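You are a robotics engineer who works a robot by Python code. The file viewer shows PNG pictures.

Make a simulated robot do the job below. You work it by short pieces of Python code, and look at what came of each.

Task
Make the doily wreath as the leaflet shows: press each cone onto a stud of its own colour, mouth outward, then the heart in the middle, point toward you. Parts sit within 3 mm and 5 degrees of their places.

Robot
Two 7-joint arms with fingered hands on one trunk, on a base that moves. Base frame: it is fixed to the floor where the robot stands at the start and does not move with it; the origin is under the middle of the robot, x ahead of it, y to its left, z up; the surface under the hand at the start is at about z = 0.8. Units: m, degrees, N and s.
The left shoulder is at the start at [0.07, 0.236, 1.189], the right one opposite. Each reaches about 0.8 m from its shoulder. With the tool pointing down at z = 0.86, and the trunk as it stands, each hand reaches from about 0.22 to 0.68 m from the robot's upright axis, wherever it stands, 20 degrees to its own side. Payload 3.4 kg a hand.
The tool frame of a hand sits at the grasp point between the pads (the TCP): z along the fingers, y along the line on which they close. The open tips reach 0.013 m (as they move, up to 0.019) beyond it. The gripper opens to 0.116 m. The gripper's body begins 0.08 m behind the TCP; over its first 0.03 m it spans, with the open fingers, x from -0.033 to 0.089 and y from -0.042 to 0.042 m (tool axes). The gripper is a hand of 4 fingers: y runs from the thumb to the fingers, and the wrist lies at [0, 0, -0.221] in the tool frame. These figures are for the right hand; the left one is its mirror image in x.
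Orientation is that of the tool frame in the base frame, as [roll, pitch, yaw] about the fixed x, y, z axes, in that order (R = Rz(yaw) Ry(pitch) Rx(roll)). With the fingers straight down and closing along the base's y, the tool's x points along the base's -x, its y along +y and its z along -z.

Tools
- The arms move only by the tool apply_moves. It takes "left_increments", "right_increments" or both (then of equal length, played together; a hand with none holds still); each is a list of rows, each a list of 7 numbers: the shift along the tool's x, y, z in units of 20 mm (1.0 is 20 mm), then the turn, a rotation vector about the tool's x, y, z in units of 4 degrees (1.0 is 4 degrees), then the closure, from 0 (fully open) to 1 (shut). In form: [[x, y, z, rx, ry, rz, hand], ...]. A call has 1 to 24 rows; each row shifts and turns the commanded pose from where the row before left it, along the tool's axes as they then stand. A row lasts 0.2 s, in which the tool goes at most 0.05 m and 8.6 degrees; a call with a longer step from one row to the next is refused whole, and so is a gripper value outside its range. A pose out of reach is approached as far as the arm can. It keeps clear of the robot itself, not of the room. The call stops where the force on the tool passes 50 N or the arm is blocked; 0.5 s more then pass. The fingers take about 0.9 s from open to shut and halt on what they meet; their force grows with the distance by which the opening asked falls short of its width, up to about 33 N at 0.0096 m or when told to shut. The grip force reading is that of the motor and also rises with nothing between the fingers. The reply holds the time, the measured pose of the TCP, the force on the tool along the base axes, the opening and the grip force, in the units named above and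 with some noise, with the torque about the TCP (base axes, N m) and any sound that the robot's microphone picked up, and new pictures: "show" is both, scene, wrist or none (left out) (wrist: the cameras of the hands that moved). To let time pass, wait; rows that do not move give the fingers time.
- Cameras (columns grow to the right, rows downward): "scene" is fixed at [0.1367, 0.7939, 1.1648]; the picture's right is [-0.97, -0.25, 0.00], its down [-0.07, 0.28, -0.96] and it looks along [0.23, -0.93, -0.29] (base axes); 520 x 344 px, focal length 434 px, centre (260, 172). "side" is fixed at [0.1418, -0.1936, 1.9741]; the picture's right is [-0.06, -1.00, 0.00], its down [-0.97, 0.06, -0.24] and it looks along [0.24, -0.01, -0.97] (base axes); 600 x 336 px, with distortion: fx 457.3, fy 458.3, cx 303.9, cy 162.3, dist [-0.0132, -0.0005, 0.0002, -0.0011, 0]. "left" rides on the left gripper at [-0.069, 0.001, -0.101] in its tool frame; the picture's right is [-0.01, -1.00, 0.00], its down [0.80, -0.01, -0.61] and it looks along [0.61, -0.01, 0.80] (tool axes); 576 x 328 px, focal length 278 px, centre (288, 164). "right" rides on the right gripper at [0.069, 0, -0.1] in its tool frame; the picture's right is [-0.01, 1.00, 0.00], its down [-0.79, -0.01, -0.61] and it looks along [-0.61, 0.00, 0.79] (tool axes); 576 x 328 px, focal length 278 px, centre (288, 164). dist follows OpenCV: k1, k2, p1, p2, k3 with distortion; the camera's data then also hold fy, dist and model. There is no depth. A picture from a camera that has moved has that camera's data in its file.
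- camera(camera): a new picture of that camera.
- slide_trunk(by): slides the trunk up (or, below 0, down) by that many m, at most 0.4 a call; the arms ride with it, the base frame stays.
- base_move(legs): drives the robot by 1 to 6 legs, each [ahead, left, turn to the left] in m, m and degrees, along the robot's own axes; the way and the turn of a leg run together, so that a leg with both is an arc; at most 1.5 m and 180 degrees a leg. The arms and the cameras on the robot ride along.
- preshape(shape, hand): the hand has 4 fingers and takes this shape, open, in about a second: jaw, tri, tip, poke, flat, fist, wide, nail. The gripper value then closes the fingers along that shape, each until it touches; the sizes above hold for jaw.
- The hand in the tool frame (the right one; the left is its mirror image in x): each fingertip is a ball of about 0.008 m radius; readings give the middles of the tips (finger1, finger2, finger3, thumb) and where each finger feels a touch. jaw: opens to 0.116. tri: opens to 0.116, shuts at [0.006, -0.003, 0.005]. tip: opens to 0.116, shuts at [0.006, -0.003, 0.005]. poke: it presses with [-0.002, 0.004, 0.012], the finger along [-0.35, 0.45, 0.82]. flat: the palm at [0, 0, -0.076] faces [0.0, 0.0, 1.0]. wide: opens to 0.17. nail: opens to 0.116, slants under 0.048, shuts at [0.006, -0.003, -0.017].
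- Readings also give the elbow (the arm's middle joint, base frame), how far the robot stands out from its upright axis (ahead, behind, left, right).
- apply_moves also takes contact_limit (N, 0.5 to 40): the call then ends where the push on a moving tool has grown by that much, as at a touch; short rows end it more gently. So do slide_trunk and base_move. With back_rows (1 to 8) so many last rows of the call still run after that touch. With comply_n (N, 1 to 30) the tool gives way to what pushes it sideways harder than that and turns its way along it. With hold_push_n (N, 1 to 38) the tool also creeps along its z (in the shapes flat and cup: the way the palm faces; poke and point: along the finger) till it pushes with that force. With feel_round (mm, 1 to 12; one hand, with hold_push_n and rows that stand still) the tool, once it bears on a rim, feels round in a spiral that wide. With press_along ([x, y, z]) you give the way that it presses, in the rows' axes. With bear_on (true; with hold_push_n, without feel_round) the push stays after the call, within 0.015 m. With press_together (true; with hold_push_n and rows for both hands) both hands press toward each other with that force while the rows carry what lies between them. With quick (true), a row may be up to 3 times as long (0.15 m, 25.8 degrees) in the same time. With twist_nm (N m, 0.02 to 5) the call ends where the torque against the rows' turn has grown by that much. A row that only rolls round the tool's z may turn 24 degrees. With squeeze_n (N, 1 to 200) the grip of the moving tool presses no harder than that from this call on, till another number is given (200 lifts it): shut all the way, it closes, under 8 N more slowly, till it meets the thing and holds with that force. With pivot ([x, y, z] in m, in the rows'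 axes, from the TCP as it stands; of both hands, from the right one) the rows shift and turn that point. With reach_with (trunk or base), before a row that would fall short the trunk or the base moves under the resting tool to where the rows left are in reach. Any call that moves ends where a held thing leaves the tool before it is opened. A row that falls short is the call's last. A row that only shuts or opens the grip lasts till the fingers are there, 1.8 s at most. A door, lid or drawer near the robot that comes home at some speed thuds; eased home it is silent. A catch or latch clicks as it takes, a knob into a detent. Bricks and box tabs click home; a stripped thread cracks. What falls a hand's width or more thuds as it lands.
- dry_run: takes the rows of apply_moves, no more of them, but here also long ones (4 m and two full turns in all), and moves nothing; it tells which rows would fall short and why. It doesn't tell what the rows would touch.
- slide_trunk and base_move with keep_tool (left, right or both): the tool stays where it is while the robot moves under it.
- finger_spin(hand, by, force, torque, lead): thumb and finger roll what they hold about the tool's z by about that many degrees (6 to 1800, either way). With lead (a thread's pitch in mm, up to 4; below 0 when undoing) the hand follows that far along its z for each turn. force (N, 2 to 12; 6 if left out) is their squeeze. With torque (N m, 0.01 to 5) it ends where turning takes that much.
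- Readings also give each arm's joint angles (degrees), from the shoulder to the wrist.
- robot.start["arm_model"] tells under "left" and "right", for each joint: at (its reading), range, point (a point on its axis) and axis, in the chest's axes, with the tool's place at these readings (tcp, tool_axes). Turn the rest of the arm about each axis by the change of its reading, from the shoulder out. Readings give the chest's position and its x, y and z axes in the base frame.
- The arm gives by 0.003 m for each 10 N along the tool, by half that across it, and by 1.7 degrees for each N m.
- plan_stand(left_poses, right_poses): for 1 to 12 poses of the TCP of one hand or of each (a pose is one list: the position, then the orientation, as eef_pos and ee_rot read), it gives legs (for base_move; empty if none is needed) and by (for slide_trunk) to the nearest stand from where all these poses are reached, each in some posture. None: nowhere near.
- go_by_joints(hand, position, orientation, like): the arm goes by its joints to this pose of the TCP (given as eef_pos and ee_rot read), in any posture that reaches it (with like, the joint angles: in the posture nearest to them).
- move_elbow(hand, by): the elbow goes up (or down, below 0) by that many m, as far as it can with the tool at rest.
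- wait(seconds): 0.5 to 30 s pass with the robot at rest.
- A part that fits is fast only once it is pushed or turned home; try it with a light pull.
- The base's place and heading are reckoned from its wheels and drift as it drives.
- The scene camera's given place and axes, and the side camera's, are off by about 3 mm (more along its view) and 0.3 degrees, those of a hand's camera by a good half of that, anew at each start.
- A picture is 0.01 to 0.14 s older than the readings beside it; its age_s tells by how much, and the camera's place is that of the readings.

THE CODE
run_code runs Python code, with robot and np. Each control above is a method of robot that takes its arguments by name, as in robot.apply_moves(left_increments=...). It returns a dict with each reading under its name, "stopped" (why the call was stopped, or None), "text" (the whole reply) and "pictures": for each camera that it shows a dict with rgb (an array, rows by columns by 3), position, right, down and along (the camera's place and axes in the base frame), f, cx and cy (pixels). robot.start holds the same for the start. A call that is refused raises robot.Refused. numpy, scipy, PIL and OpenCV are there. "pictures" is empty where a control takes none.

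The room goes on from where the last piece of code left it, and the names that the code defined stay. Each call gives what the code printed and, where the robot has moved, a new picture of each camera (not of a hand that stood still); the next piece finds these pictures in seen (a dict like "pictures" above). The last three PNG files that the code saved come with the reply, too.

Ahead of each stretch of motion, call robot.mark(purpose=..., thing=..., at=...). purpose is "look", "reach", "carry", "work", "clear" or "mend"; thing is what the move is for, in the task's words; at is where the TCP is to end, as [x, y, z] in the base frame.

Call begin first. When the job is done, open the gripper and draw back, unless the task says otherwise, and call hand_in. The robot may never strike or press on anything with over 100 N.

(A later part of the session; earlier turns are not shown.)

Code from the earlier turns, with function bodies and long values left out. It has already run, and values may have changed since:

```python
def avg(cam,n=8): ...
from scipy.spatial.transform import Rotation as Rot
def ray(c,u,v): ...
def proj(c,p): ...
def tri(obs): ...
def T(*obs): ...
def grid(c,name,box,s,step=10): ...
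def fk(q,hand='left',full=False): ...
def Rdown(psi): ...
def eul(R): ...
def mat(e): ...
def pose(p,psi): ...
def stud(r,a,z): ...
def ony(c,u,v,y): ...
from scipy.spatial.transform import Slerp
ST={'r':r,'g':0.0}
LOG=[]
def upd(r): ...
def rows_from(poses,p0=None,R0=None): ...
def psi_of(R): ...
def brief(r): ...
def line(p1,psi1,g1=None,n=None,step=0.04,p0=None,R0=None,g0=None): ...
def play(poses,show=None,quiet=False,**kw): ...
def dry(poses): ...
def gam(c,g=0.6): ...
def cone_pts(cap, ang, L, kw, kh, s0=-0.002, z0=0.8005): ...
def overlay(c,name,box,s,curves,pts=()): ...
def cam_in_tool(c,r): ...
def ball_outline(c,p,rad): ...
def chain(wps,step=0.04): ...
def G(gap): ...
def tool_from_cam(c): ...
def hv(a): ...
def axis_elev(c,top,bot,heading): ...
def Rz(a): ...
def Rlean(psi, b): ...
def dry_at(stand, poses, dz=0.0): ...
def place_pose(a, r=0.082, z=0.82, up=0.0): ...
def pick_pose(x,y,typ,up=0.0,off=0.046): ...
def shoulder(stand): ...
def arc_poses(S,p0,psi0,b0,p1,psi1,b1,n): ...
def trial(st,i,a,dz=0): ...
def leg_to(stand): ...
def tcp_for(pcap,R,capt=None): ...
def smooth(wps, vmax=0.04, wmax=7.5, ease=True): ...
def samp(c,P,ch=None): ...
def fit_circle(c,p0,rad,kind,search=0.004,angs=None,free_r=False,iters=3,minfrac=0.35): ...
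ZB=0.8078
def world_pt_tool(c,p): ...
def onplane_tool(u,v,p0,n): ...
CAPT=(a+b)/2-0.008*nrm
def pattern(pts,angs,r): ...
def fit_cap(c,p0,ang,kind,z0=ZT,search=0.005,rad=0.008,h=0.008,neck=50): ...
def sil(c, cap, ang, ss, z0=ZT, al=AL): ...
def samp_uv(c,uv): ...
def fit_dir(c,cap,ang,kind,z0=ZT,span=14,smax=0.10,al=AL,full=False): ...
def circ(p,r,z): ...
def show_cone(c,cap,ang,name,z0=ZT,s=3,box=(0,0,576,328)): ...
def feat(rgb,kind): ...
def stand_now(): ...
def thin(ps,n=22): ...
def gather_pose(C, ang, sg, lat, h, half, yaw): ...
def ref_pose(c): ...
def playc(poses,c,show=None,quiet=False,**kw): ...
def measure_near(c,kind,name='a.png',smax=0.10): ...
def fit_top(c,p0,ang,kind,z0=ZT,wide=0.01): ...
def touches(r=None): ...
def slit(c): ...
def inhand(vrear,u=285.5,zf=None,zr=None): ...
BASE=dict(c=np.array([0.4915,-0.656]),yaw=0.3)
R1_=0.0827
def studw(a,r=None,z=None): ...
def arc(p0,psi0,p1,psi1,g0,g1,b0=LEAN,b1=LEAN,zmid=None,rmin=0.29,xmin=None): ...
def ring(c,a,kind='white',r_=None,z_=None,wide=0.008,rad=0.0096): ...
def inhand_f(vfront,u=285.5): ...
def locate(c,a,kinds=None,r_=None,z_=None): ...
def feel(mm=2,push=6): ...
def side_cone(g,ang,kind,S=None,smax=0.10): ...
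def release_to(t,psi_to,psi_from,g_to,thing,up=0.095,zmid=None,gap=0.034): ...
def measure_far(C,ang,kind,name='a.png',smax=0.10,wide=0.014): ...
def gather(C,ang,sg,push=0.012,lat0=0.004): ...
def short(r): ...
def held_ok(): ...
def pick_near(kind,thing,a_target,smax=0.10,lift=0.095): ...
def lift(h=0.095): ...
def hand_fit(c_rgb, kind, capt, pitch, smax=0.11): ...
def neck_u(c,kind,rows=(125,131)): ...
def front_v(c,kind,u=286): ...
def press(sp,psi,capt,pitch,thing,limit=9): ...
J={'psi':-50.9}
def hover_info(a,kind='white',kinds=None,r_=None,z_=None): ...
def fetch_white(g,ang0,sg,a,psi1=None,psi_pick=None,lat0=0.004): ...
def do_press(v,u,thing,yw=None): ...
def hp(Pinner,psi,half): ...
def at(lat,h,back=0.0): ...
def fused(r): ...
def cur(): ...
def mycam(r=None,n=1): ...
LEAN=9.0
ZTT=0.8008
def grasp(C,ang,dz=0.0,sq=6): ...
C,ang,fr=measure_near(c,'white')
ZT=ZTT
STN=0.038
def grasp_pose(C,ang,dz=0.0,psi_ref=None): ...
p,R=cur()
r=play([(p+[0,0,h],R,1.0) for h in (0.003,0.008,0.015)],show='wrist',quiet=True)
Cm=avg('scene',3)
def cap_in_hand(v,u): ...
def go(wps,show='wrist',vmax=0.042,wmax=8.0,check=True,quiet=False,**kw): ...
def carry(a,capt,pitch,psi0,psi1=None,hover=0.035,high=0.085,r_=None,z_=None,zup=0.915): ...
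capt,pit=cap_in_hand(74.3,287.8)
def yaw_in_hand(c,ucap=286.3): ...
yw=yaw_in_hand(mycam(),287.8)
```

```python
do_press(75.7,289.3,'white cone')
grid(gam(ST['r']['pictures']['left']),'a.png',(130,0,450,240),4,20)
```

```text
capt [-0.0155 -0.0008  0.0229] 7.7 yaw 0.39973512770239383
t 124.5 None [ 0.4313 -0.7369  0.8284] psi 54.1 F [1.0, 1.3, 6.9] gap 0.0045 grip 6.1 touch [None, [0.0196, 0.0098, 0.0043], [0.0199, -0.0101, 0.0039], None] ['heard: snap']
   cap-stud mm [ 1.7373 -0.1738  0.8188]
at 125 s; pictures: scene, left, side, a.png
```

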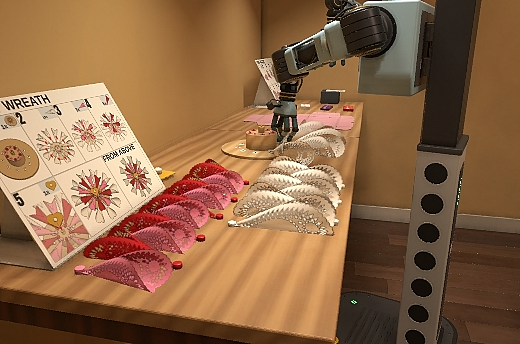

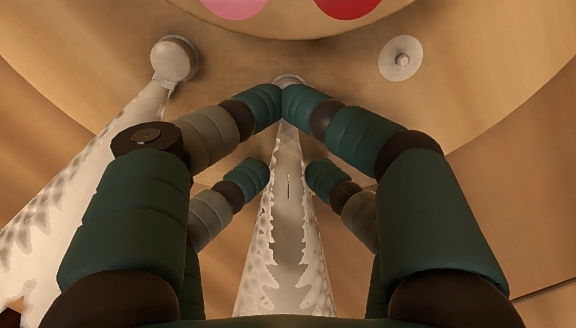

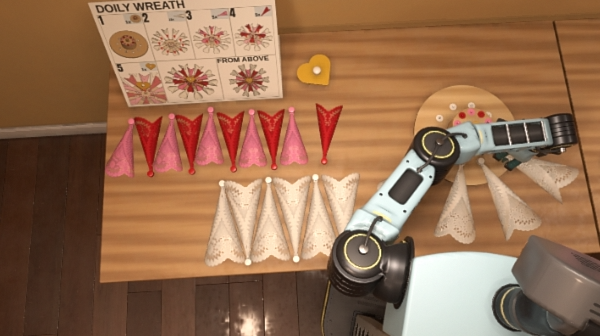

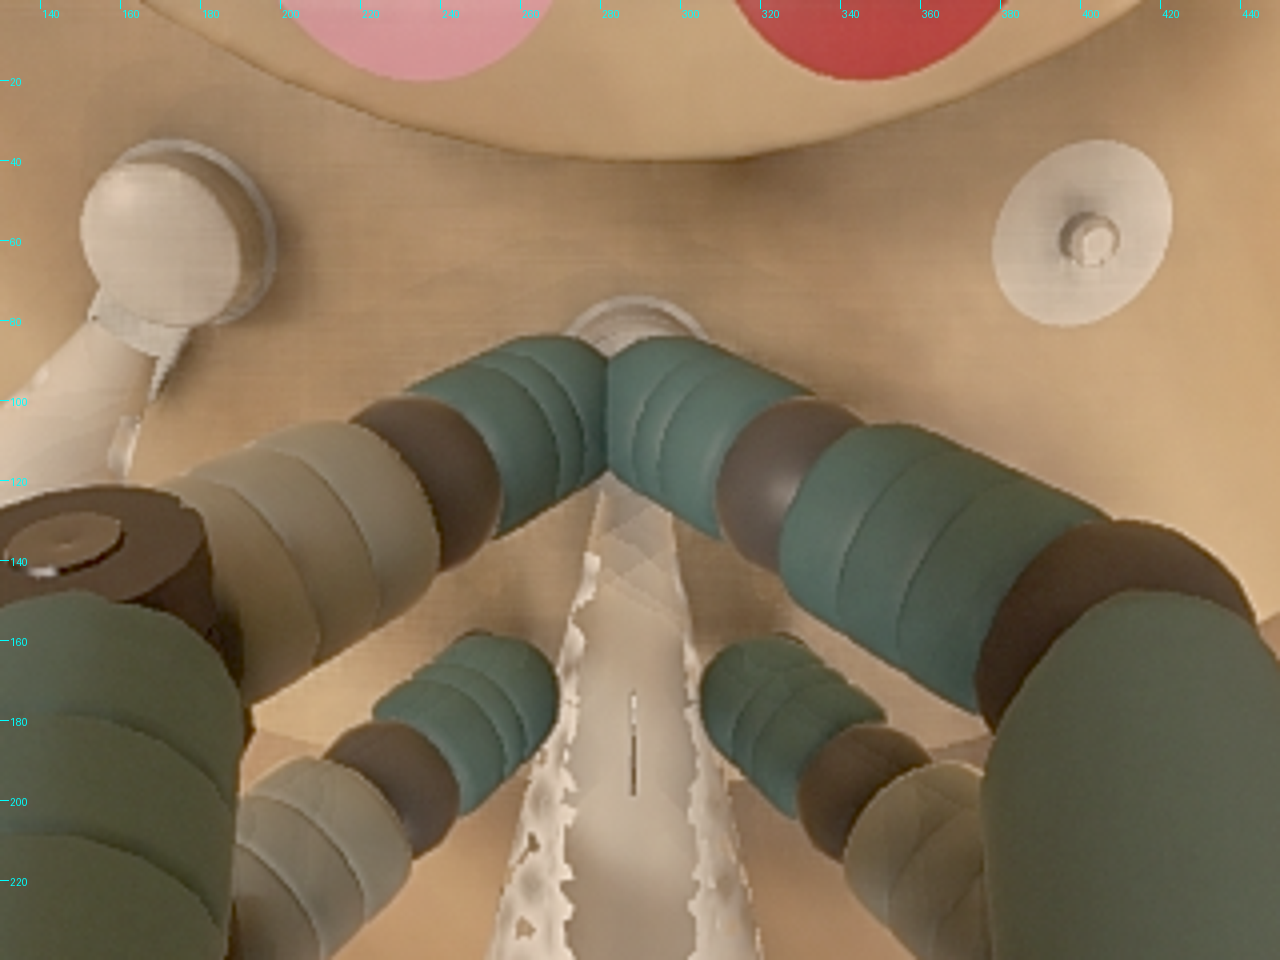

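```python
def smooth(wps,vmax=0.04,wmax=7.5,ease=True,start=None):
    from scipy.interpolate import PchipInterpolator
    p0,R0,g0=start or (*cur(),ST['g']); W=[(p0,R0,g0)]+[(np.asarray(a,float),b,c) for a,b,c in wps]
    d=[0]
    for (a,Ra,_),(b,Rb,_) in zip(W[:-1],W[1:]):
        d.append(d[-1]+max(np.linalg.norm(b-a)/vmax,np.degrees(Rot.from_matrix(Ra.T@Rb).magnitude())/wmax,0.3))
    d=np.array(d); fp=PchipInterpolator(d,np.array([w[0] for w in W])); sl=Slerp(d,Rot.from_matrix([w[1] for w in W]))
    n=max(1,int(np.ceil(d[-1]+(0.9 if ease and d[-1]>1.5 else 0))))
    while True:
        w=np.ones(n)
        if ease and n>=4: w[0]=0.6; w[-1]=0.45
        s=np.clip(np.cumsum(w)/w.sum()*d[-1],0,d[-1])
        out=[(fp(x),sl(x).as_matrix(),float(np.interp(x,d,[k[2] for k in W]))) for x in s]
        rw=np.array(rows_from(out,p0,R0))
        if np.linalg.norm(rw[:,:3],axis=1).max()*0.02<0.0485 and np.linalg.norm(rw[:,3:6],axis=1).max()*4<8.45: return out
        n+=1
def run_path(ps,show='wrist',**kw):
    k=int(np.ceil(len(ps)/24)); parts=np.array_split(np.arange(len(ps)),k); p0,R0=cur()
    for j,ix in enumerate(parts):
        seg=[ps[i] for i in ix]; rows=rows_from(seg,p0,R0); a=dict(kw)
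        if j==k-1 and show: a['show']=show
        r=upd(robot.apply_moves(left_increments=rows,**a)); ST['g']=seg[-1][2]; LOG.append(r)
        p0,R0=seg[-1][:2]
        if r['stopped']:
            short(r)
            if 'held thing left' in r['stopped'] and held_ok():
                p,R=cur(); i=int(np.argmin([np.linalg.norm(q[0]-p)+0.3*Rot.from_matrix(R.T@q[1]).magnitude() for q in ps]))
                rest=ps[min(i+1,len(ps)-1):]; mid=line(rest[0][0],rest[0][1],rest[0][2],n=2)
                return run_path(mid+rest[1:],show=show,**kw)
            raise RuntimeError('stopped')
    return r
def go(wps,show='wrist',vmax=0.042,wmax=8.0,check=True,pre=(),**kw):
    ps=list(pre)+smooth(wps,vmax=vmax,wmax=wmax,start=pre[-1] if len(pre) else None)
    if check:
        t=dry(thin(ps,24))
        if 'every row is in reach' not in t: print('DRY:',t); raise RuntimeError('out of reach')
    r=run_path(ps,show=show,**kw); print(len(ps),'rows',end=' '); short(r)
    return r
def carry(a,capt,pitch,psi0,psi1=None,hover=0.035,high=0.085,r_=None,z_=None,zup=0.915):
    psi1=a-180+BASE['yaw'] if psi1 is None else psi1; Rp=Rlean(psi1,pitch); sp=studw(a,r_,z_)
    top=tcp_for(sp+[0,0,high],Rp,capt); p,R=cur(); pre=[]; w0=[]
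    if p[2]<0.83: pre=[(p+[0,0,h],R,1.0) for h in (0.003,0.009,0.02)]
    if p[2]<zup-0.02:
        w0=[(np.array([p[0],p[1],zup-0.025]),R,1.0)]; p=np.array([p[0],p[1],zup])
    wps=w0+arc(p,psi0,top,psi1,1.0,1.0,b0=LEAN,b1=pitch)+[(tcp_for(sp+[0,0,hover],Rp,capt),Rp,1.0)]
    return go(wps,pre=pre)
def release_to(t,psi_to,psi_from,g_to,thing,up=0.095,zmid=None,gap=0.034,extra=()):
    p,R=cur(); robot.mark(purpose='clear',thing=thing[0],at=list(map(float,p+[0,0,0.03])))
    b0=np.degrees(np.arcsin(-R[2,0]))
    play([(p,R,G(gap))]+[(p+[0,0,h],R,G(gap)) for h in (0.008,0.03)],quiet=True)
    robot.mark(purpose='reach',thing=thing[1],at=list(map(float,t)))
    top=p+[0,0,up]
    return go([(p+[0,0,up*0.8],R,G(gap))]+arc(top,psi_from,t,psi_to,G(gap),g_to,b0=b0,b1=LEAN,zmid=zmid)+list(extra))
def press(sp,psi,capt,pitch,thing,limit=6):
    Rp=Rlean(psi,pitch); p,R=cur(); h0=(p+R@capt)[2]-sp[2]
    robot.mark(purpose='work',thing=thing,at=list(map(float,tcp_for(sp,Rp,capt))))
    hs=[h for h in (0.026,0.020,0.015,0.011) if h<h0-0.003]+[0.008,0.006,0.0045,0.003,0.0016,0.0003,-0.001]
    r=play([(tcp_for(sp+[0,0,h],Rp,capt),Rp,1.0) for h in hs],contact_limit=limit,show='wrist',quiet=True); short(r)
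    p,R=cur(); print('   cap-stud mm',(p+R@capt-sp)*1000); return 'snap' in r['text']
def pick_near(kind,thing,a_target,smax=0.10):
    c=mycam(n=2); C,ang,fr=measure_near(c,kind,smax=smax)
    t,R,psi=grasp_pose(C,ang); p,Q=cur(); dl=Q.T@(t-p); print('adjust',dl*1000,psi-psi_of(Q))
    assert fr>0.75 and abs(dl[1])<0.012 and abs(dl[0])<0.02 and abs(psi-psi_of(Q))<14
    r=grasp(C,ang); assert held_ok(); J['hz']=(cur()[0][2]+t[2])/2-ZT
    robot.mark(purpose='carry',thing=thing,at=list(map(float,a_target)))
    return psi
def measure_near(c,kind,name='a.png',smax=0.10):
    t,R=cur(); psi=psi_of(R); g=t+R@CAPT
    f=fit_top(c,g,psi+180,kind,z0=ZT,wide=0.016); d=fit_dir(c,f['p'],psi+180,kind,z0=ZT,span=18,smax=smax)
    show_cone(c,f['p'],d[0],name,z0=ZT,s=2,box=(60,0,516,328)); print('cap',f['p'],'frac %.2f'%f['frac'],'dir',d,'in tool',R.T@(f['p']-t),'psi',psi)
    return f['p'],d[0],f['frac']
def gather_grip_carry(C,ang,sg,a,psi,psi1=None,lat0=0.004,kind='white'):
    C,ang,fr,sc=measure_far(C,ang,kind,name='b.png'); assert fr>0.75 and sc>0.1
    r=gather(C,ang,sg,lat0=lat0); short(r)
    p2=pick_near(kind,kind+' cone',studw(a)); psi=p2+360*round((psi-p2)/360)
    yw,sl=yaw_in_hand(mycam(n=2)); print('yaw',yw,sl); yw=yw if abs(yw)<6 else 0
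    capt,pit=cap_in_hand(77.5,286.3)
    J['psi0']=(a-180 if psi1 is None else psi1); J['psi']=J['psi0']-yw+BASE['yaw']
    carry(a,capt,pit,psi,psi1=J['psi'])
    hover_info(a)
def fetch_white(g,ang0,sg,a,psi1=None,psi_pick=None,lat0=0.004):
    C,ang=side_cone(g,ang0,'white')
    t,Rr,psi=gather_pose(C,ang,sg,lat0,0.085,0.066,5)
    if psi_pick is not None: psi=psi+360*round((psi_pick-psi)/360)
    r=release_to(t,psi,J['psi'],0.0,('white cone','white cone'),zmid=0.915)
    gather_grip_carry(C,ang,sg,a,psi,psi1,lat0)
fetch_white((0.386,0.004),182,-1,90,lat0=0.001)
```

```text
side {'p': array([0.3916, 0.0054, 0.808 ]), 'frac': 0.8} (np.float64(182.375), 0.2647977308461358)
24 rows t 133.2 None [0.3651 0.0608 0.8936] psi 7.3 F [-0.3, -0.3, -0.4] gap 0.1159 grip 0.1 touch [None, None, None, None] []
hand {'p': array([ 0.3908, -0.0034,  0.808 ]), 'frac': 1.0} (np.float64(183.625), 0.23548385621480605) shift [-0.8  0.2  0. ]
t 136.7 None [0.3655 0.0359 0.8213] psi 14.6 F [-0.4, -0.4, 0.5] gap 0.0337 grip 0.0 touch [None, None, None, None] []
cap [0.3867 0.0356 0.8088] frac 1.00 dir (np.float64(192.975), 0.2322200375740866) in tool [-0.0183 -0.0057  0.0151] psi 14.599999999999989
adjust [-0.274  -5.5775  1.1372] -1.625
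t 139.4 None [0.3668 0.0303 0.8209] psi 13.0 F [0.2, 0.4, 1.9] gap 0.0007 grip 5.7 touch [None, [0.0202, 0.0104, 0.0041], [0.0195, -0.0104, 0.0034], None] []
  fused [0.3668 0.0303 0.8204] aim [0.3673 0.0306 0.8197]
yaw -0.6081444025063556 (284.5, 174, 200)
23 rows t 145.3 None [ 0.4904 -0.5563  0.8636] psi -88.9 F [-0.5, -0.8, 0.7] gap 0.002 grip 2.9 touch [None, [0.0212, 0.0105, 0.0066], [0.0199, -0.0093, 0.0046], None] []
   ring 54 (array([ 0.5377, -0.5908,  0.8078]), 1.0, 0.16)
   ring 90 (array([ 0.4885, -0.5756,  0.8078]), 0.75, 0.12)
   ring 126 (array([ 0.4372, -0.5896,  0.8078]), 0.36, 0.19)
   pattern [ 0.4868 -0.6575 -0.8   ] [ 1.33  0.45  0.58 -0.76 -1.91  0.31]
yaw in hand (-1.7434637895109841, (282.6, 174, 200))
at 145 s; pictures: scene, left, side, b.png, a.png, c.png
```

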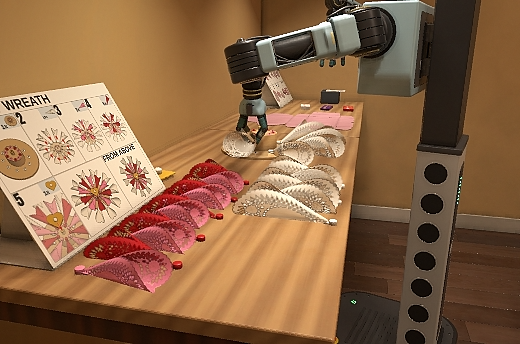

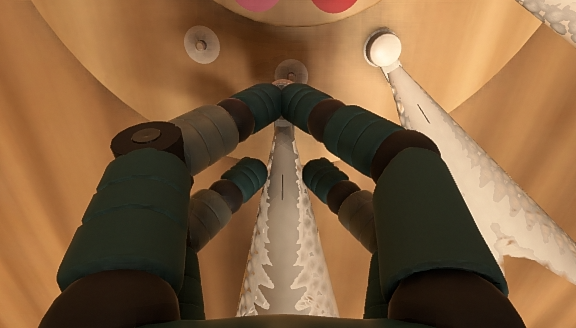

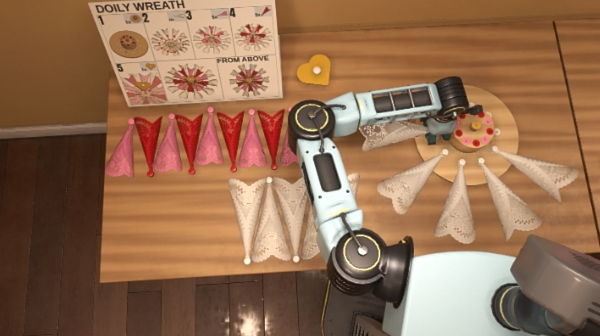

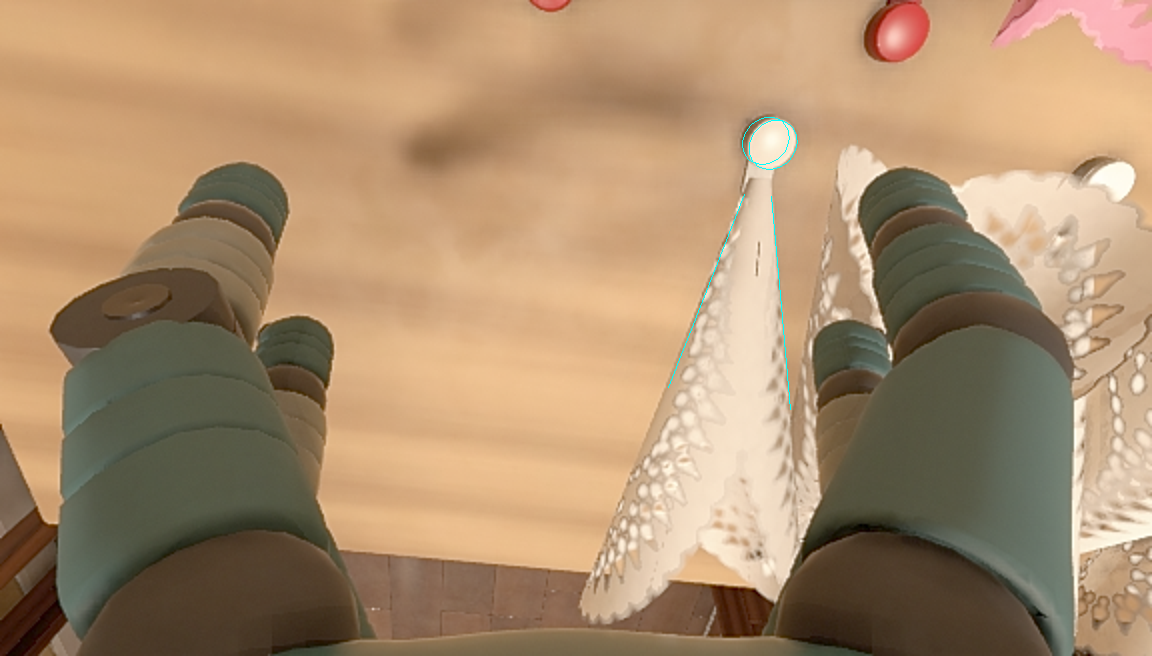

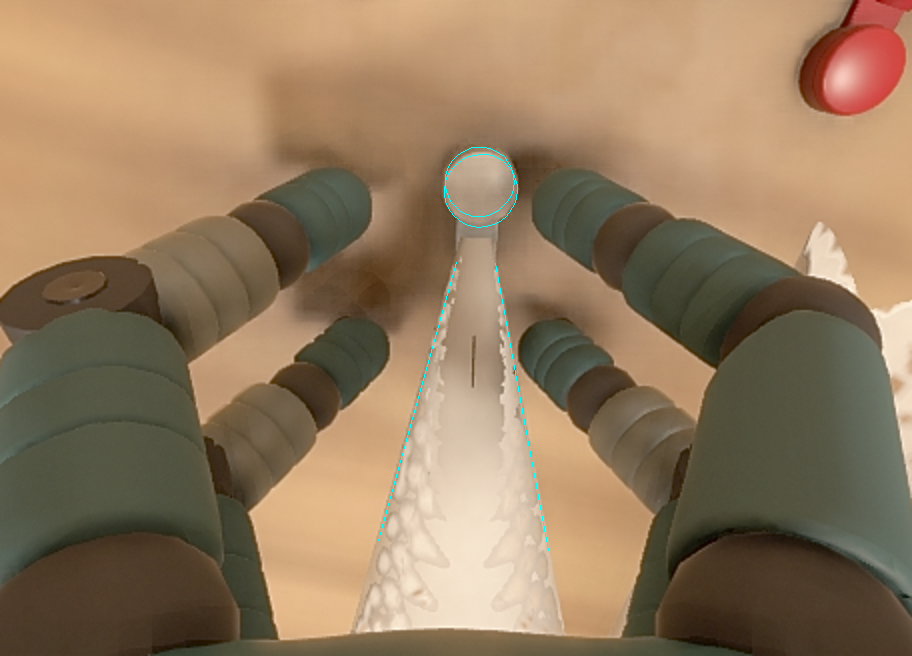

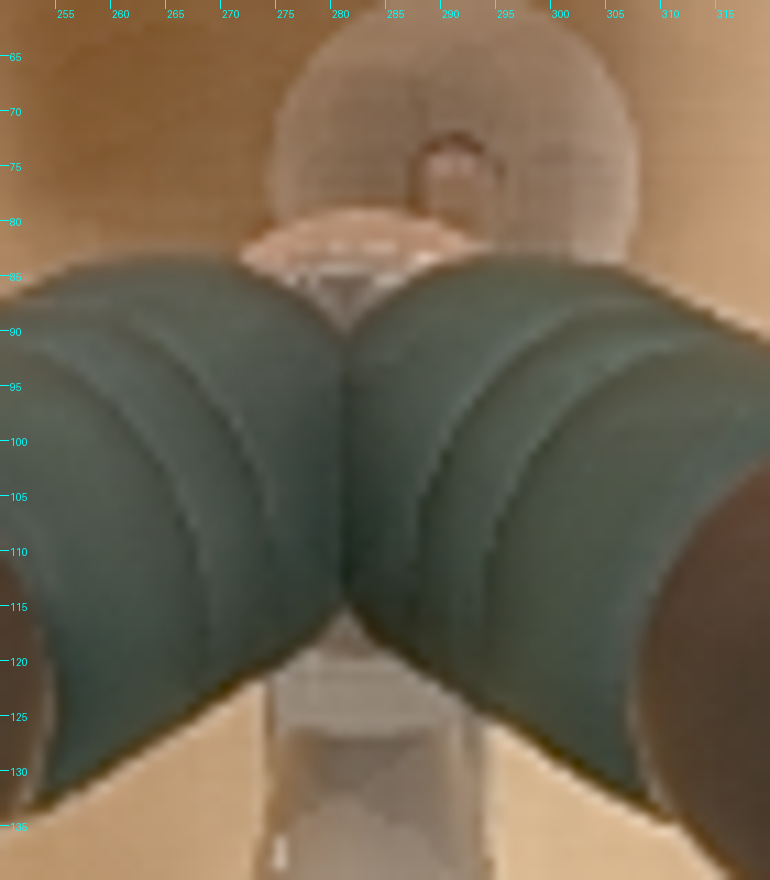

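```python
def locate(c,a,kinds=None,r_=None,z_=None,rad=0.0097):
    pts=[];As=[];own=None; rr=R1_ if r_ is None else r_
    for j,b in enumerate((a-36,a,a+36)):
        f=ring(c,b,'white' if kinds is None else kinds[j],r_,z_,rad=rad)
        if f is not None and f['frac']>0.45 and f['rms']<0.2:
            pts.append(f['p']);As.append(b)
            if b==a: own=f['p']
        print('   ring',b,f and (f['p'],round(float(f['frac']),2),round(f['rms'],2)))
    if len(pts)>=2: x,e=pattern(pts,As,rr)
    else: x=np.array([*(pts[0][:2]-hv(As[0]+BASE['yaw'])[:2]*rr),BASE['yaw']]); e=np.zeros(2)
    print('   pattern',x,e)
    pp=np.array([*(x[:2]+hv(a+x[2])[:2]*rr),pts[0][2]])
    return (pp if own is None else (pp+2*own)/3),x,np.abs(e).max()
J['sp'],J['x'],e=locate(J['c'],90)
do_press(78.6,283.5,'white cone')
```

```text
ring 54 (array([ 0.5377, -0.5908,  0.8078]), 1.0, 0.08)
   ring 90 (array([ 0.4885, -0.5755,  0.8078]), 0.75, 0.12)
   ring 126 (array([ 0.4396, -0.5918,  0.8078]), 0.69, 0.12)
   pattern [ 0.4894 -0.6582  0.5941] [ 0.39 -0.01  0.03  0.04 -0.42 -0.03]
capt [-0.0146  0.0018  0.0218] 7.7 yaw -0.16664432937431362
t 148.5 stopped in row 11 (left hand): the force on the tool changed by as much as was asked; the commanded pose now lies on the row's line, as far along as the tool got [ 0.487  -0.5598  0.8294] psi -89.4 F [-1.6, -2.6, 1.8] gap 0.0018 grip 5.5 touch [None, [0.0201, 0.0106, 0.0064], [0.0203, -0.009, 0.0044], None] ['heard: snap']
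   cap-stud mm [ 0.5845 -1.6834  2.6175]
at 149 s; pictures: scene, left, side
```

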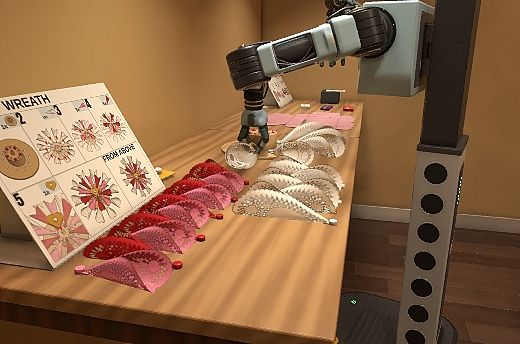

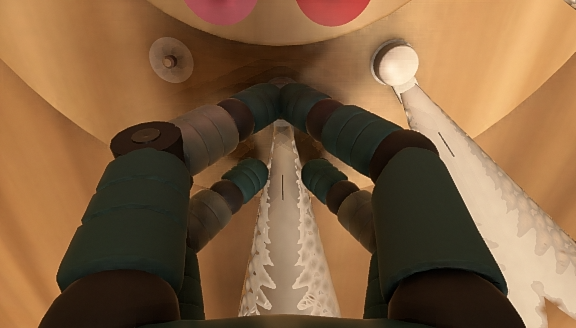

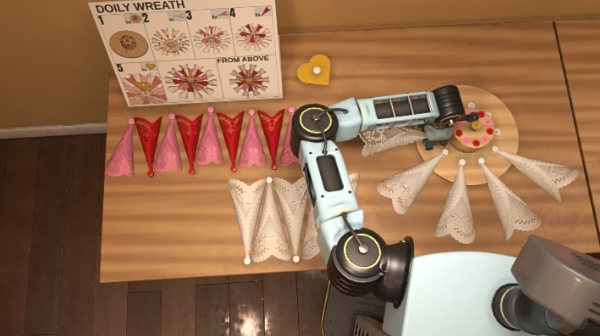

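```python
_stand_now=stand_now
def sim_seq(st,items,dz=0.0,verbose=True):
    # items: list of (tcp, psi) hover/down pairs, joined by arcs
    global stand_now
    bx,by,bh=ST['r']['robot x, y, heading']; p,R=cur(); p=p.copy(); p[2]=max(p[2],0.915)
    pw=Rz(st[2]-bh)@(p-[bx,by,0])+[st[0],st[1],dz]; psw=J['psi']+st[2]-bh
    stand_now=lambda: st
    ps=[(pw,Rlean(psw,8))]
    try:
        for t,psi,zh in items:
            top=np.array([t[0],t[1],zh]); a=arc(pw,psw,top,psi,0,0,b0=8,b1=8); a=thin(a,5)[1:]
            ps+=[(x[0],x[1]) for x in a]+[(np.array(t),Rlean(psi,8)),(top,Rlean(psi,8))]; pw,psw=top,psi
    finally: stand_now=_stand_now
    t=dry_at(st,ps,dz)
    return 'ok' if 'every row' in t else t.replace('left hand would fall short: ','')[:95]
def pk(C,ang,sg,psi_ref=None):
    if sg==0: t,R,psi=grasp_pose(C,ang,psi_ref=90)
    else: t,R,psi=gather_pose(C,ang,sg,0.004,0.03,0.066,5)
    if psi_ref is not None: psi+=360*round((psi_ref-psi)/360)
    return (t,psi,0.90)
def pl(a,psi=None,r_=None,z_=None,zh=0.915):
    psi=a-180 if psi is None else psi
    return (tcp_for(studw(a,r_,z_),Rlean(psi,8),np.array([-0.015,0,0.022])),psi,zh)
Wn={6:((0.187,-0.063),0),7:((0.391,-0.124),180),8:((0.187,-0.186),0),9:((0.391,-0.247),180),10:((0.187,-0.309),0)}
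for st,dz in [((0.03,-0.60,-20),0),((-0.02,-0.64,-25),0),((-0.05,-0.67,-30),0),((-0.06,-0.69,-38),0.02)]:
    print(st,dz,shoulder(st))
    for i,sg,a,psi in ((6,1,270,None),(7,-1,54,None),(8,1,306,None),(9,0,18,None),(9,-1,342,162),(10,0,342,162)):
        print('  W',i,sg,'->',a,sim_seq(st,[pk(*Wn[i],sg),pl(a,psi)],dz))
```

```text
(0.03, -0.6, -20) 0 [ 0.1742 -0.3996  0.    ]
  W 6 1 -> 270 ok
  W 7 -1 -> 54 ok
  W 8 1 -> 306 row 10, 11, 12, 13 (row 10: joint 1, 2 at its end (1 is at the shoulder); short by 0.03 m and 2
  W 9 0 -> 18 row 11, 12, 13 (row 11: joint 7 at its end (1 is at the shoulder); short by 0.043 m and 16.0 de
  W 9 -1 -> 342 ok
  W 10 0 -> 342 row 3, 4, 5, 6, 7, 8 (row 3: joint 4 at its end (1 is at the shoulder); short by 0.059 m and 33
(-0.02, -0.64, -25) 0 [ 0.1411 -0.453   0.    ]
  W 6 1 -> 270 ok
  W 7 -1 -> 54 ok
  W 8 1 -> 306 row 11, 12, 13 (row 11: joint 1, 2 at its end (1 is at the shoulder); short by 0.097 m and 6.0 
  W 9 0 -> 18 row 11, 12, 13 (row 11: joint 7 at its end (1 is at the shoulder); short by 0.069 m and 26.0 de
  W 9 -1 -> 342 ok
  W 10 0 -> 342 row 3, 4, 5, 6, 7, 8 (row 3: joint 4 at its end (1 is at the shoulder); short by 0.037 m and 20
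(-0.05, -0.67, -30) 0 [ 0.1268 -0.4977  0.    ]
  W 6 1 -> 270 ok
  W 7 -1 -> 54 ok
  W 8 1 -> 306 ok
  W 9 0 -> 18 row 11, 12, 13 (row 11: joint 7 at its end (1 is at the shoulder); short by 0.09 m and 34.0 deg
  W 9 -1 -> 342 ok
  W 10 0 -> 342 row 5, 7, 8 (row 5: joint 4 at its end (1 is at the shoulder); short by 0.16 m and 67.0 degrees
(-0.06, -0.69, -38) 0.02 [ 0.1391 -0.544   0.    ]
  W 6 1 -> 270 ok
  W 7 -1 -> 54 row 12 (row 12: joint 7 at its end (1 is at the shoulder); short by 0.044 m and 1.0 degrees; an
  W 8 1 -> 306 ok
  W 9 0 -> 18 row 11, 12, 13 (row 11: joint 7 at its end (1 is at the shoulder); short by 0.108 m and 41.0 de
  W 9 -1 -> 342 ok
  W 10 0 -> 342 row 12 (row 12: joint 1, 2 at its end (1 is at the shoulder); short by 0.044 m and 0.0 degrees;
at 149 s; pictures: scene, side
```

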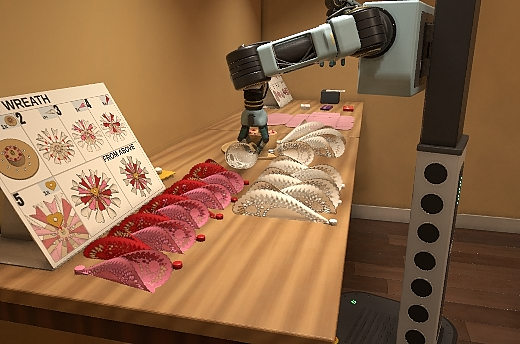

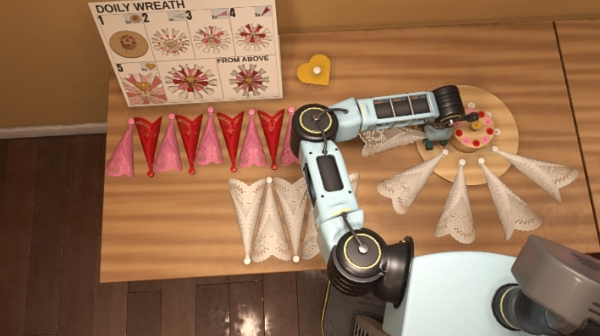

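```python
for st,dz in [((-0.07,-0.70,-35),0),((-0.06,-0.69,-35),0),((-0.08,-0.71,-38),0),((-0.065,-0.695,-40),0)]:
    print(st,dz,shoulder(st))
    for i,sg,a,psi in ((6,1,270,None),(7,-1,54,None),(8,1,306,None),(9,-1,342,162),(10,0,18,198)):
        print('  W',i,sg,'->',a,sim_seq(st,[pk(*Wn[i],sg),pl(a,psi)],dz))
```

```text
(-0.07, -0.7, -35) 0 [ 0.1212 -0.5438  0.    ]
  W 6 1 -> 270 ok
  W 7 -1 -> 54 row 11, 12, 13 (row 11: joint 7 at its end (1 is at the shoulder); short by 0.01 m and 3.0 degr
  W 8 1 -> 306 ok
  W 9 -1 -> 342 ok
  W 10 0 -> 18 ok
(-0.06, -0.69, -35) 0 [ 0.1312 -0.5338  0.    ]
  W 6 1 -> 270 ok
  W 7 -1 -> 54 row 12 (row 12: joint 7 at its end (1 is at the shoulder); short by 0.012 m and 1.0 degrees; an
  W 8 1 -> 306 row 12, 13 (row 12: joint 1, 2 at its end (1 is at the shoulder); short by 0.064 m and 0.0 degr
  W 9 -1 -> 342 ok
  W 10 0 -> 18 ok
(-0.08, -0.71, -38) 0 [ 0.1191 -0.564   0.    ]
  W 6 1 -> 270 row 5, 6, 7 (row 5: the arm is stretched; short by 0.004 m and 1.0 degrees; another posture of 
  W 7 -1 -> 54 row 11, 12, 13 (row 11: joint 7 at its end (1 is at the shoulder); short by 0.031 m and 8.0 deg
  W 8 1 -> 306 row 12 (row 12: joint 1, 2 at its end (1 is at the shoulder); short by 0.028 m and 0.0 degrees;
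  W 9 -1 -> 342 ok
  W 10 0 -> 18 ok
(-0.065, -0.695, -40) 0 [ 0.1391 -0.5561  0.    ]
  W 6 1 -> 270 ok
  W 7 -1 -> 54 row 11, 12, 13 (row 11: joint 7 at its end (1 is at the shoulder); short by 0.009 m and 2.0 deg
  W 8 1 -> 306 row 12 (row 12: joint 1, 2 at its end (1 is at the shoulder); short by 0.009 m and 0.0 degrees;
  W 9 -1 -> 342 row 12 (row 12: joint 1, 2 at its end (1 is at the shoulder); short by 0.01 m and 0.0 degrees; 
  W 10 0 -> 18 ok
at 149 s; pictures: scene, side
```

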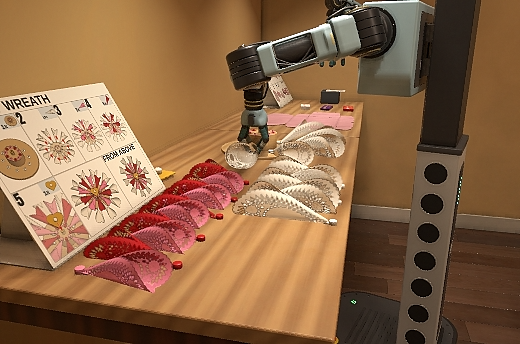

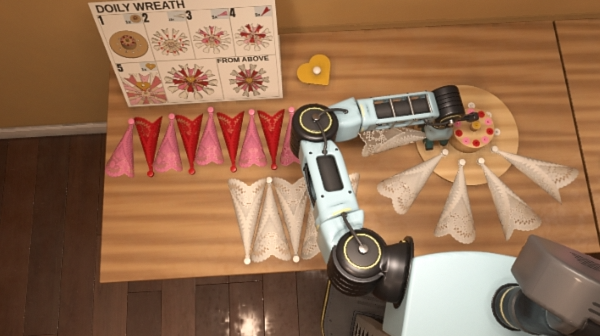

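```python
print(sim_seq(stand_now(),[pk(*Wn[6],1),pl(54)]))
for st,dz in [((-0.07,-0.70,-35),0),((-0.08,-0.72,-35),0),((-0.085,-0.73,-38),0),((-0.07,-0.70,-32),0)]:
    print(st,dz,shoulder(st))
    for i,sg,a,psi in ((7,-1,270,90),(8,1,306,None),(9,-1,342,162),(10,0,18,198)):
        print('  W',i,sg,'->',a,sim_seq(st,[pk(*Wn[i],sg),pl(a,psi)],dz))
```

```text
row 11, 12, 13 (row 11: joint 1, 2 at its end (1 is at the shoulder); short by 0.084 m and 30.0
(-0.07, -0.7, -35) 0 [ 0.1212 -0.5438  0.    ]
  W 7 -1 -> 270 ok
  W 8 1 -> 306 ok
  W 9 -1 -> 342 ok
  W 10 0 -> 18 ok
(-0.08, -0.72, -35) 0 [ 0.1112 -0.5638  0.    ]
  W 7 -1 -> 270 ok
  W 8 1 -> 306 ok
  W 9 -1 -> 342 ok
  W 10 0 -> 18 ok
(-0.085, -0.73, -38) 0 [ 0.1141 -0.584   0.    ]
  W 7 -1 -> 270 row 6 (row 6: the arm is stretched; short by 0.02 m and 0.0 degrees; another posture of the arm
  W 8 1 -> 306 ok
  W 9 -1 -> 342 ok
  W 10 0 -> 18 row 12 (row 12: joint 1 at its end (1 is at the shoulder); short by 0.004 m and 0.0 degrees; an
(-0.07, -0.7, -32) 0 [ 0.1127 -0.534   0.    ]
  W 7 -1 -> 270 ok
  W 8 1 -> 306 ok
  W 9 -1 -> 342 ok
  W 10 0 -> 18 ok
at 149 s; pictures: scene, side
```

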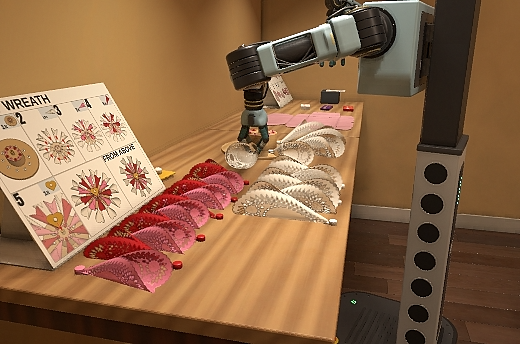

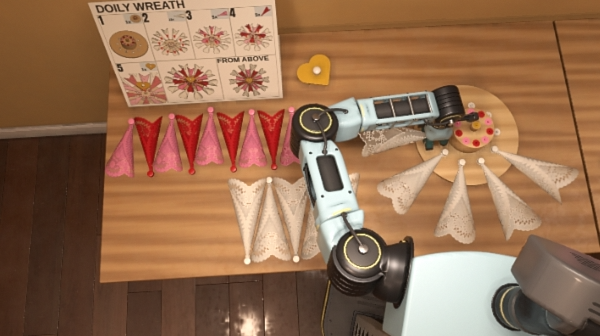

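```python
for st,dz in [((-0.05,-0.67,-30),0.04),((-0.055,-0.68,-31),0.04),((-0.06,-0.685,-30),0.03),((-0.05,-0.675,-33),0.05)]:
    print(st,dz,shoulder(st))
    for i,sg,a,psi in ((6,1,270,None),(7,-1,54,None),(8,1,306,None),(9,-1,342,162),(10,0,18,198)):
        print('  W',i,sg,'->',a,sim_seq(st,[pk(*Wn[i],sg),pl(a,psi)],dz))
```

```text
(-0.05, -0.67, -30) 0.04 [ 0.1268 -0.4977  0.    ]
  W 6 1 -> 270 ok
  W 7 -1 -> 54 ok
  W 8 1 -> 306 ok
  W 9 -1 -> 342 ok
  W 10 0 -> 18 ok
(-0.055, -0.68, -31) 0.04 [ 0.1248 -0.5108  0.    ]
  W 6 1 -> 270 ok
  W 7 -1 -> 54 row 12 (row 12: joint 7 at its end (1 is at the shoulder); short by 0.017 m and 1.0 degrees; an
  W 8 1 -> 306 ok
  W 9 -1 -> 342 ok
  W 10 0 -> 18 ok
(-0.06, -0.685, -30) 0.03 [ 0.1168 -0.5127  0.    ]
  W 6 1 -> 270 ok
  W 7 -1 -> 54 row 12 (row 12: joint 7 at its end (1 is at the shoulder); short by 0.044 m and 1.0 degrees; an
  W 8 1 -> 306 ok
  W 9 -1 -> 342 ok
  W 10 0 -> 18 ok
(-0.05, -0.675, -33) 0.05 [ 0.1356 -0.5122  0.    ]
  W 6 1 -> 270 ok
  W 7 -1 -> 54 ok
  W 8 1 -> 306 ok
  W 9 -1 -> 342 ok
  W 10 0 -> 18 ok
at 149 s; pictures: scene, side
```

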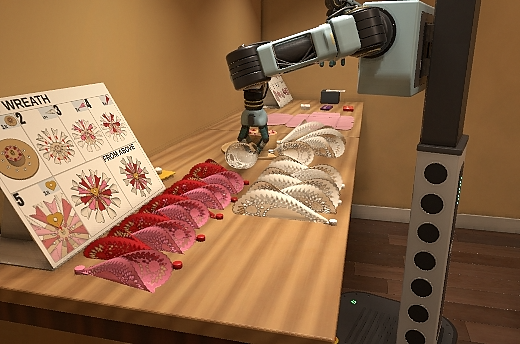

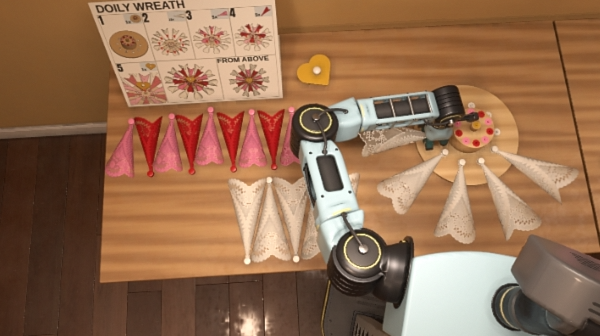

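```python
S10=avg('side',5)
def let_go(thing,up=0.06,gap=0.034):
    p,R=cur(); robot.mark(purpose='clear',thing=thing,at=list(map(float,p+[0,0,up])))
    return play([(p,R,G(gap))]+[(p+[0,0,h],R,G(gap)) for h in (0.008,0.03,0.055,0.08,0.1) if h<up-0.008]+[(p+[0,0,up],R,G(gap))],quiet=True)
def drive(st):
    h0=ST['r']['robot x, y, heading'][2]; r=upd(robot.base_move(legs=[leg_to(st)])); LOG.append(r)
    J['psi']+=r['robot x, y, heading'][2]-h0; short(r); print(r['robot x, y, heading']); return r
let_go('white cone')
robot.mark(purpose='reach',thing='white cone',at=[0.21,-0.025,0.82])
r=upd(robot.slide_trunk(by=0.045)); short(r)
r=drive((-0.048,-0.666,-31))
S11=avg('side',6); grid(S11,'a.png',(200,60,600,290),4,20)
```

```text
t 151.9 None [ 0.4875 -0.5584  0.9348] psi -89.4 F [-0.4, 0.4, 0.1] gap 0.0348 grip 0.1 touch [None, None, None, None] []
t 153.9 None [ 0.3723 -0.8485  0.9347] psi -105.3 F [0.0, 0.6, 0.3] gap 0.0348 grip 0.0 touch [None, None, None, None] []
[-0.05, -0.6656, -31.0]
at 154 s; pictures: scene, right, left, side, a.png
```

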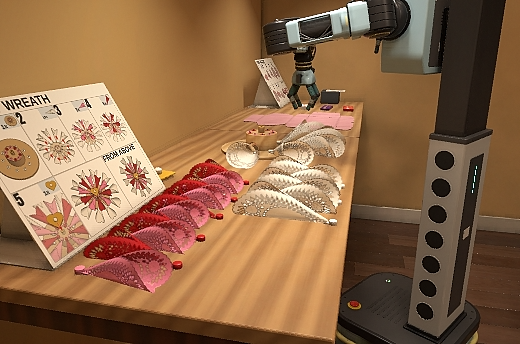

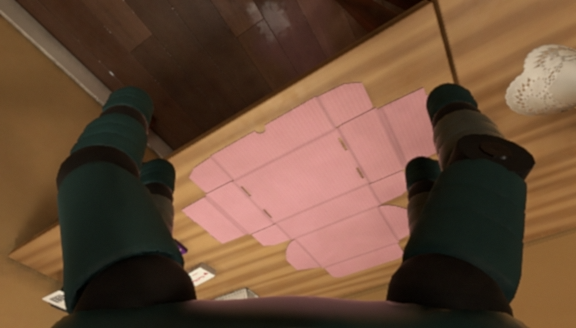

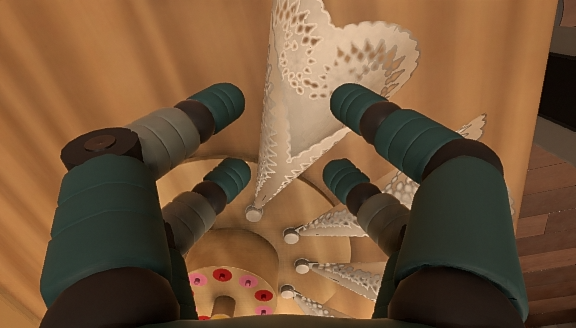

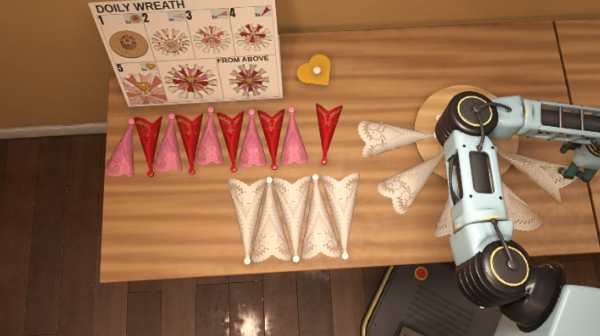

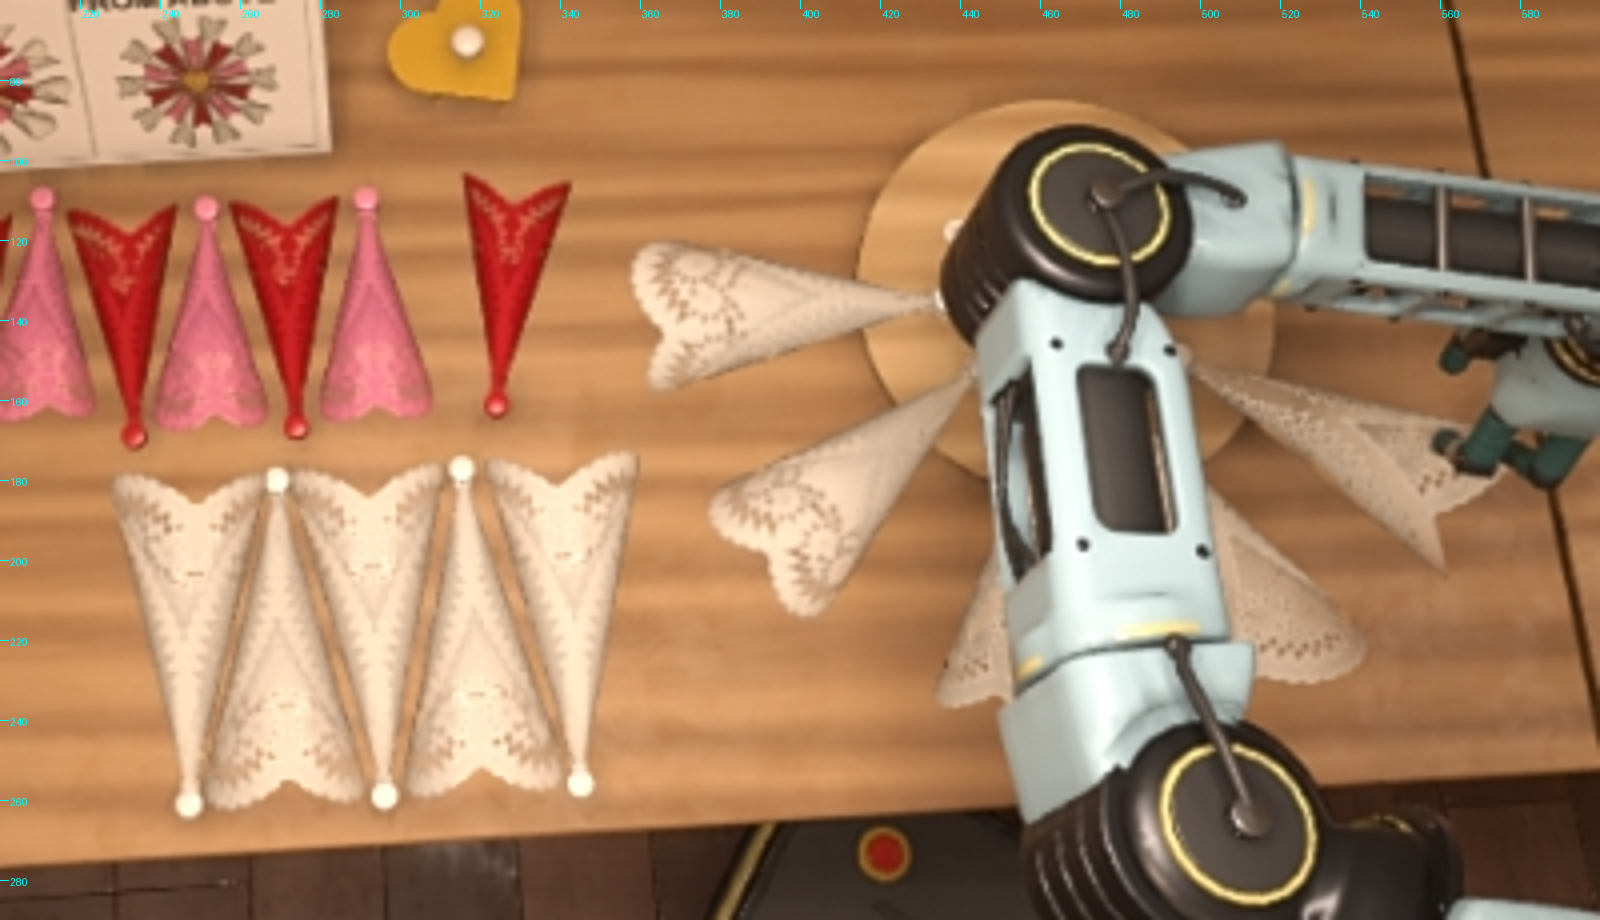

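```python
c=mycam(n=3); pts=[];As=[]
for a in (234,198,162):
    f=fit_top(c,studw(a),a,'white',z0=ZB,wide=0.012); print(a,f,(f['p']-studw(a))*1000); pts.append(f['p']);As.append(a)
x,e=pattern(pts,As,R1_); print(x,e)
assert np.abs(e).max()<1.5
BASE['c']=x[:2].copy(); BASE['yaw']=0.3
SOFF=np.array([*(x[:2]-[0.4875,-0.651]+[-0.003,-0.003]),0]); print(SOFF)
C,ang=side_cone((0.187,-0.054),0,'white',S=S11); sg=1
t,Rr,psi=gather_pose(C,ang,sg,0.004,0.085,0.066,5)
robot.mark(purpose='reach',thing='white cone',at=list(map(float,t)))
p,R=cur()
r=go(arc(p,J['psi'],t,psi,ST['g'],0.0,b0=7.7,b1=LEAN,zmid=0.92))
gather_grip_carry(C,ang,sg,270,psi,lat0=0.004)
```

```text
234 {'p': array([ 0.4432, -0.722 ,  0.8158]), 'frac': 1.0} [0.  1.2 8. ]
198 {'p': array([ 0.4128, -0.6804,  0.8158]), 'frac': 1.0} [-0.2  1.6  8. ]
162 {'p': array([ 0.4123, -0.6285,  0.8158]), 'frac': 1.0} [-0.4  2.4  8. ]
[ 0.4913 -0.6542  0.3248] [ 0.18 -0.54 -0.   -0.13 -0.18  0.67]
[ 0.0008 -0.0062  0.    ]
side {'p': array([ 0.1888, -0.0546,  0.808 ]), 'frac': 1.0} (np.float64(-2.75), 0.2723684594896851)
36 rows t 162.9 None [0.2174 0.0025 0.8895] psi 172.0 F [0.1, -0.4, 0.1] gap 0.1148 grip 0.1 touch [None, None, None, None] []
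hand {'p': array([ 0.189 , -0.0644,  0.808 ]), 'frac': 1.0} (np.float64(-3.5), 0.23039955125355926) shift [-0.6 -3.6  0. ]
t 166.5 None [ 0.2123 -0.0252  0.8209] psi 165.7 F [1.0, -0.1, -0.8] gap 0.0308 grip 0.0 touch [None, None, None, None] []
cap [ 0.1918 -0.0259  0.8088] frac 1.00 dir (np.float64(346.825), 0.28365909240885223) in tool [-0.0177  0.0058  0.0138] psi 165.7
adjust [ 0.3461  4.8382 -0.1154] 1.125
t 168.8 None [ 0.2129 -0.0311  0.8191] psi 166.7 F [0.0, -0.1, 1.7] gap 0.0032 grip 4.7 touch [None, [0.0209, 0.0104, 0.0037], [0.0198, -0.0112, 0.0046], None] []
  fused [ 0.2129 -0.0311  0.8191] aim [ 0.2115 -0.03    0.8197]
yaw 0.7681333971239528 (286.9, 172, 197)
28 rows t 175.6 None [ 0.492  -0.7555  0.8619] psi 89.5 F [-0.7, 0.1, 0.7] gap 0.0022 grip 3.4 touch [None, [0.0197, 0.0088, 0.0044], [0.0206, -0.0121, 0.0042], None] []
   ring 234 (array([ 0.4393, -0.7242,  0.8078]), 0.65, 0.09)
   ring 270 (array([ 0.4884, -0.7398,  0.8078]), 0.49, 0.09)
   ring 306 (array([ 0.5374, -0.7235,  0.8078]), 1.0, 0.09)
   pattern [ 0.4879 -0.657   0.419 ] [-0.42  0.04 -0.02 -0.1   0.44  0.06]
yaw in hand (1.9842517677093594, (289.0, 176, 201))
at 176 s; pictures: scene, left, side, b.png, a.png, c.png
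```

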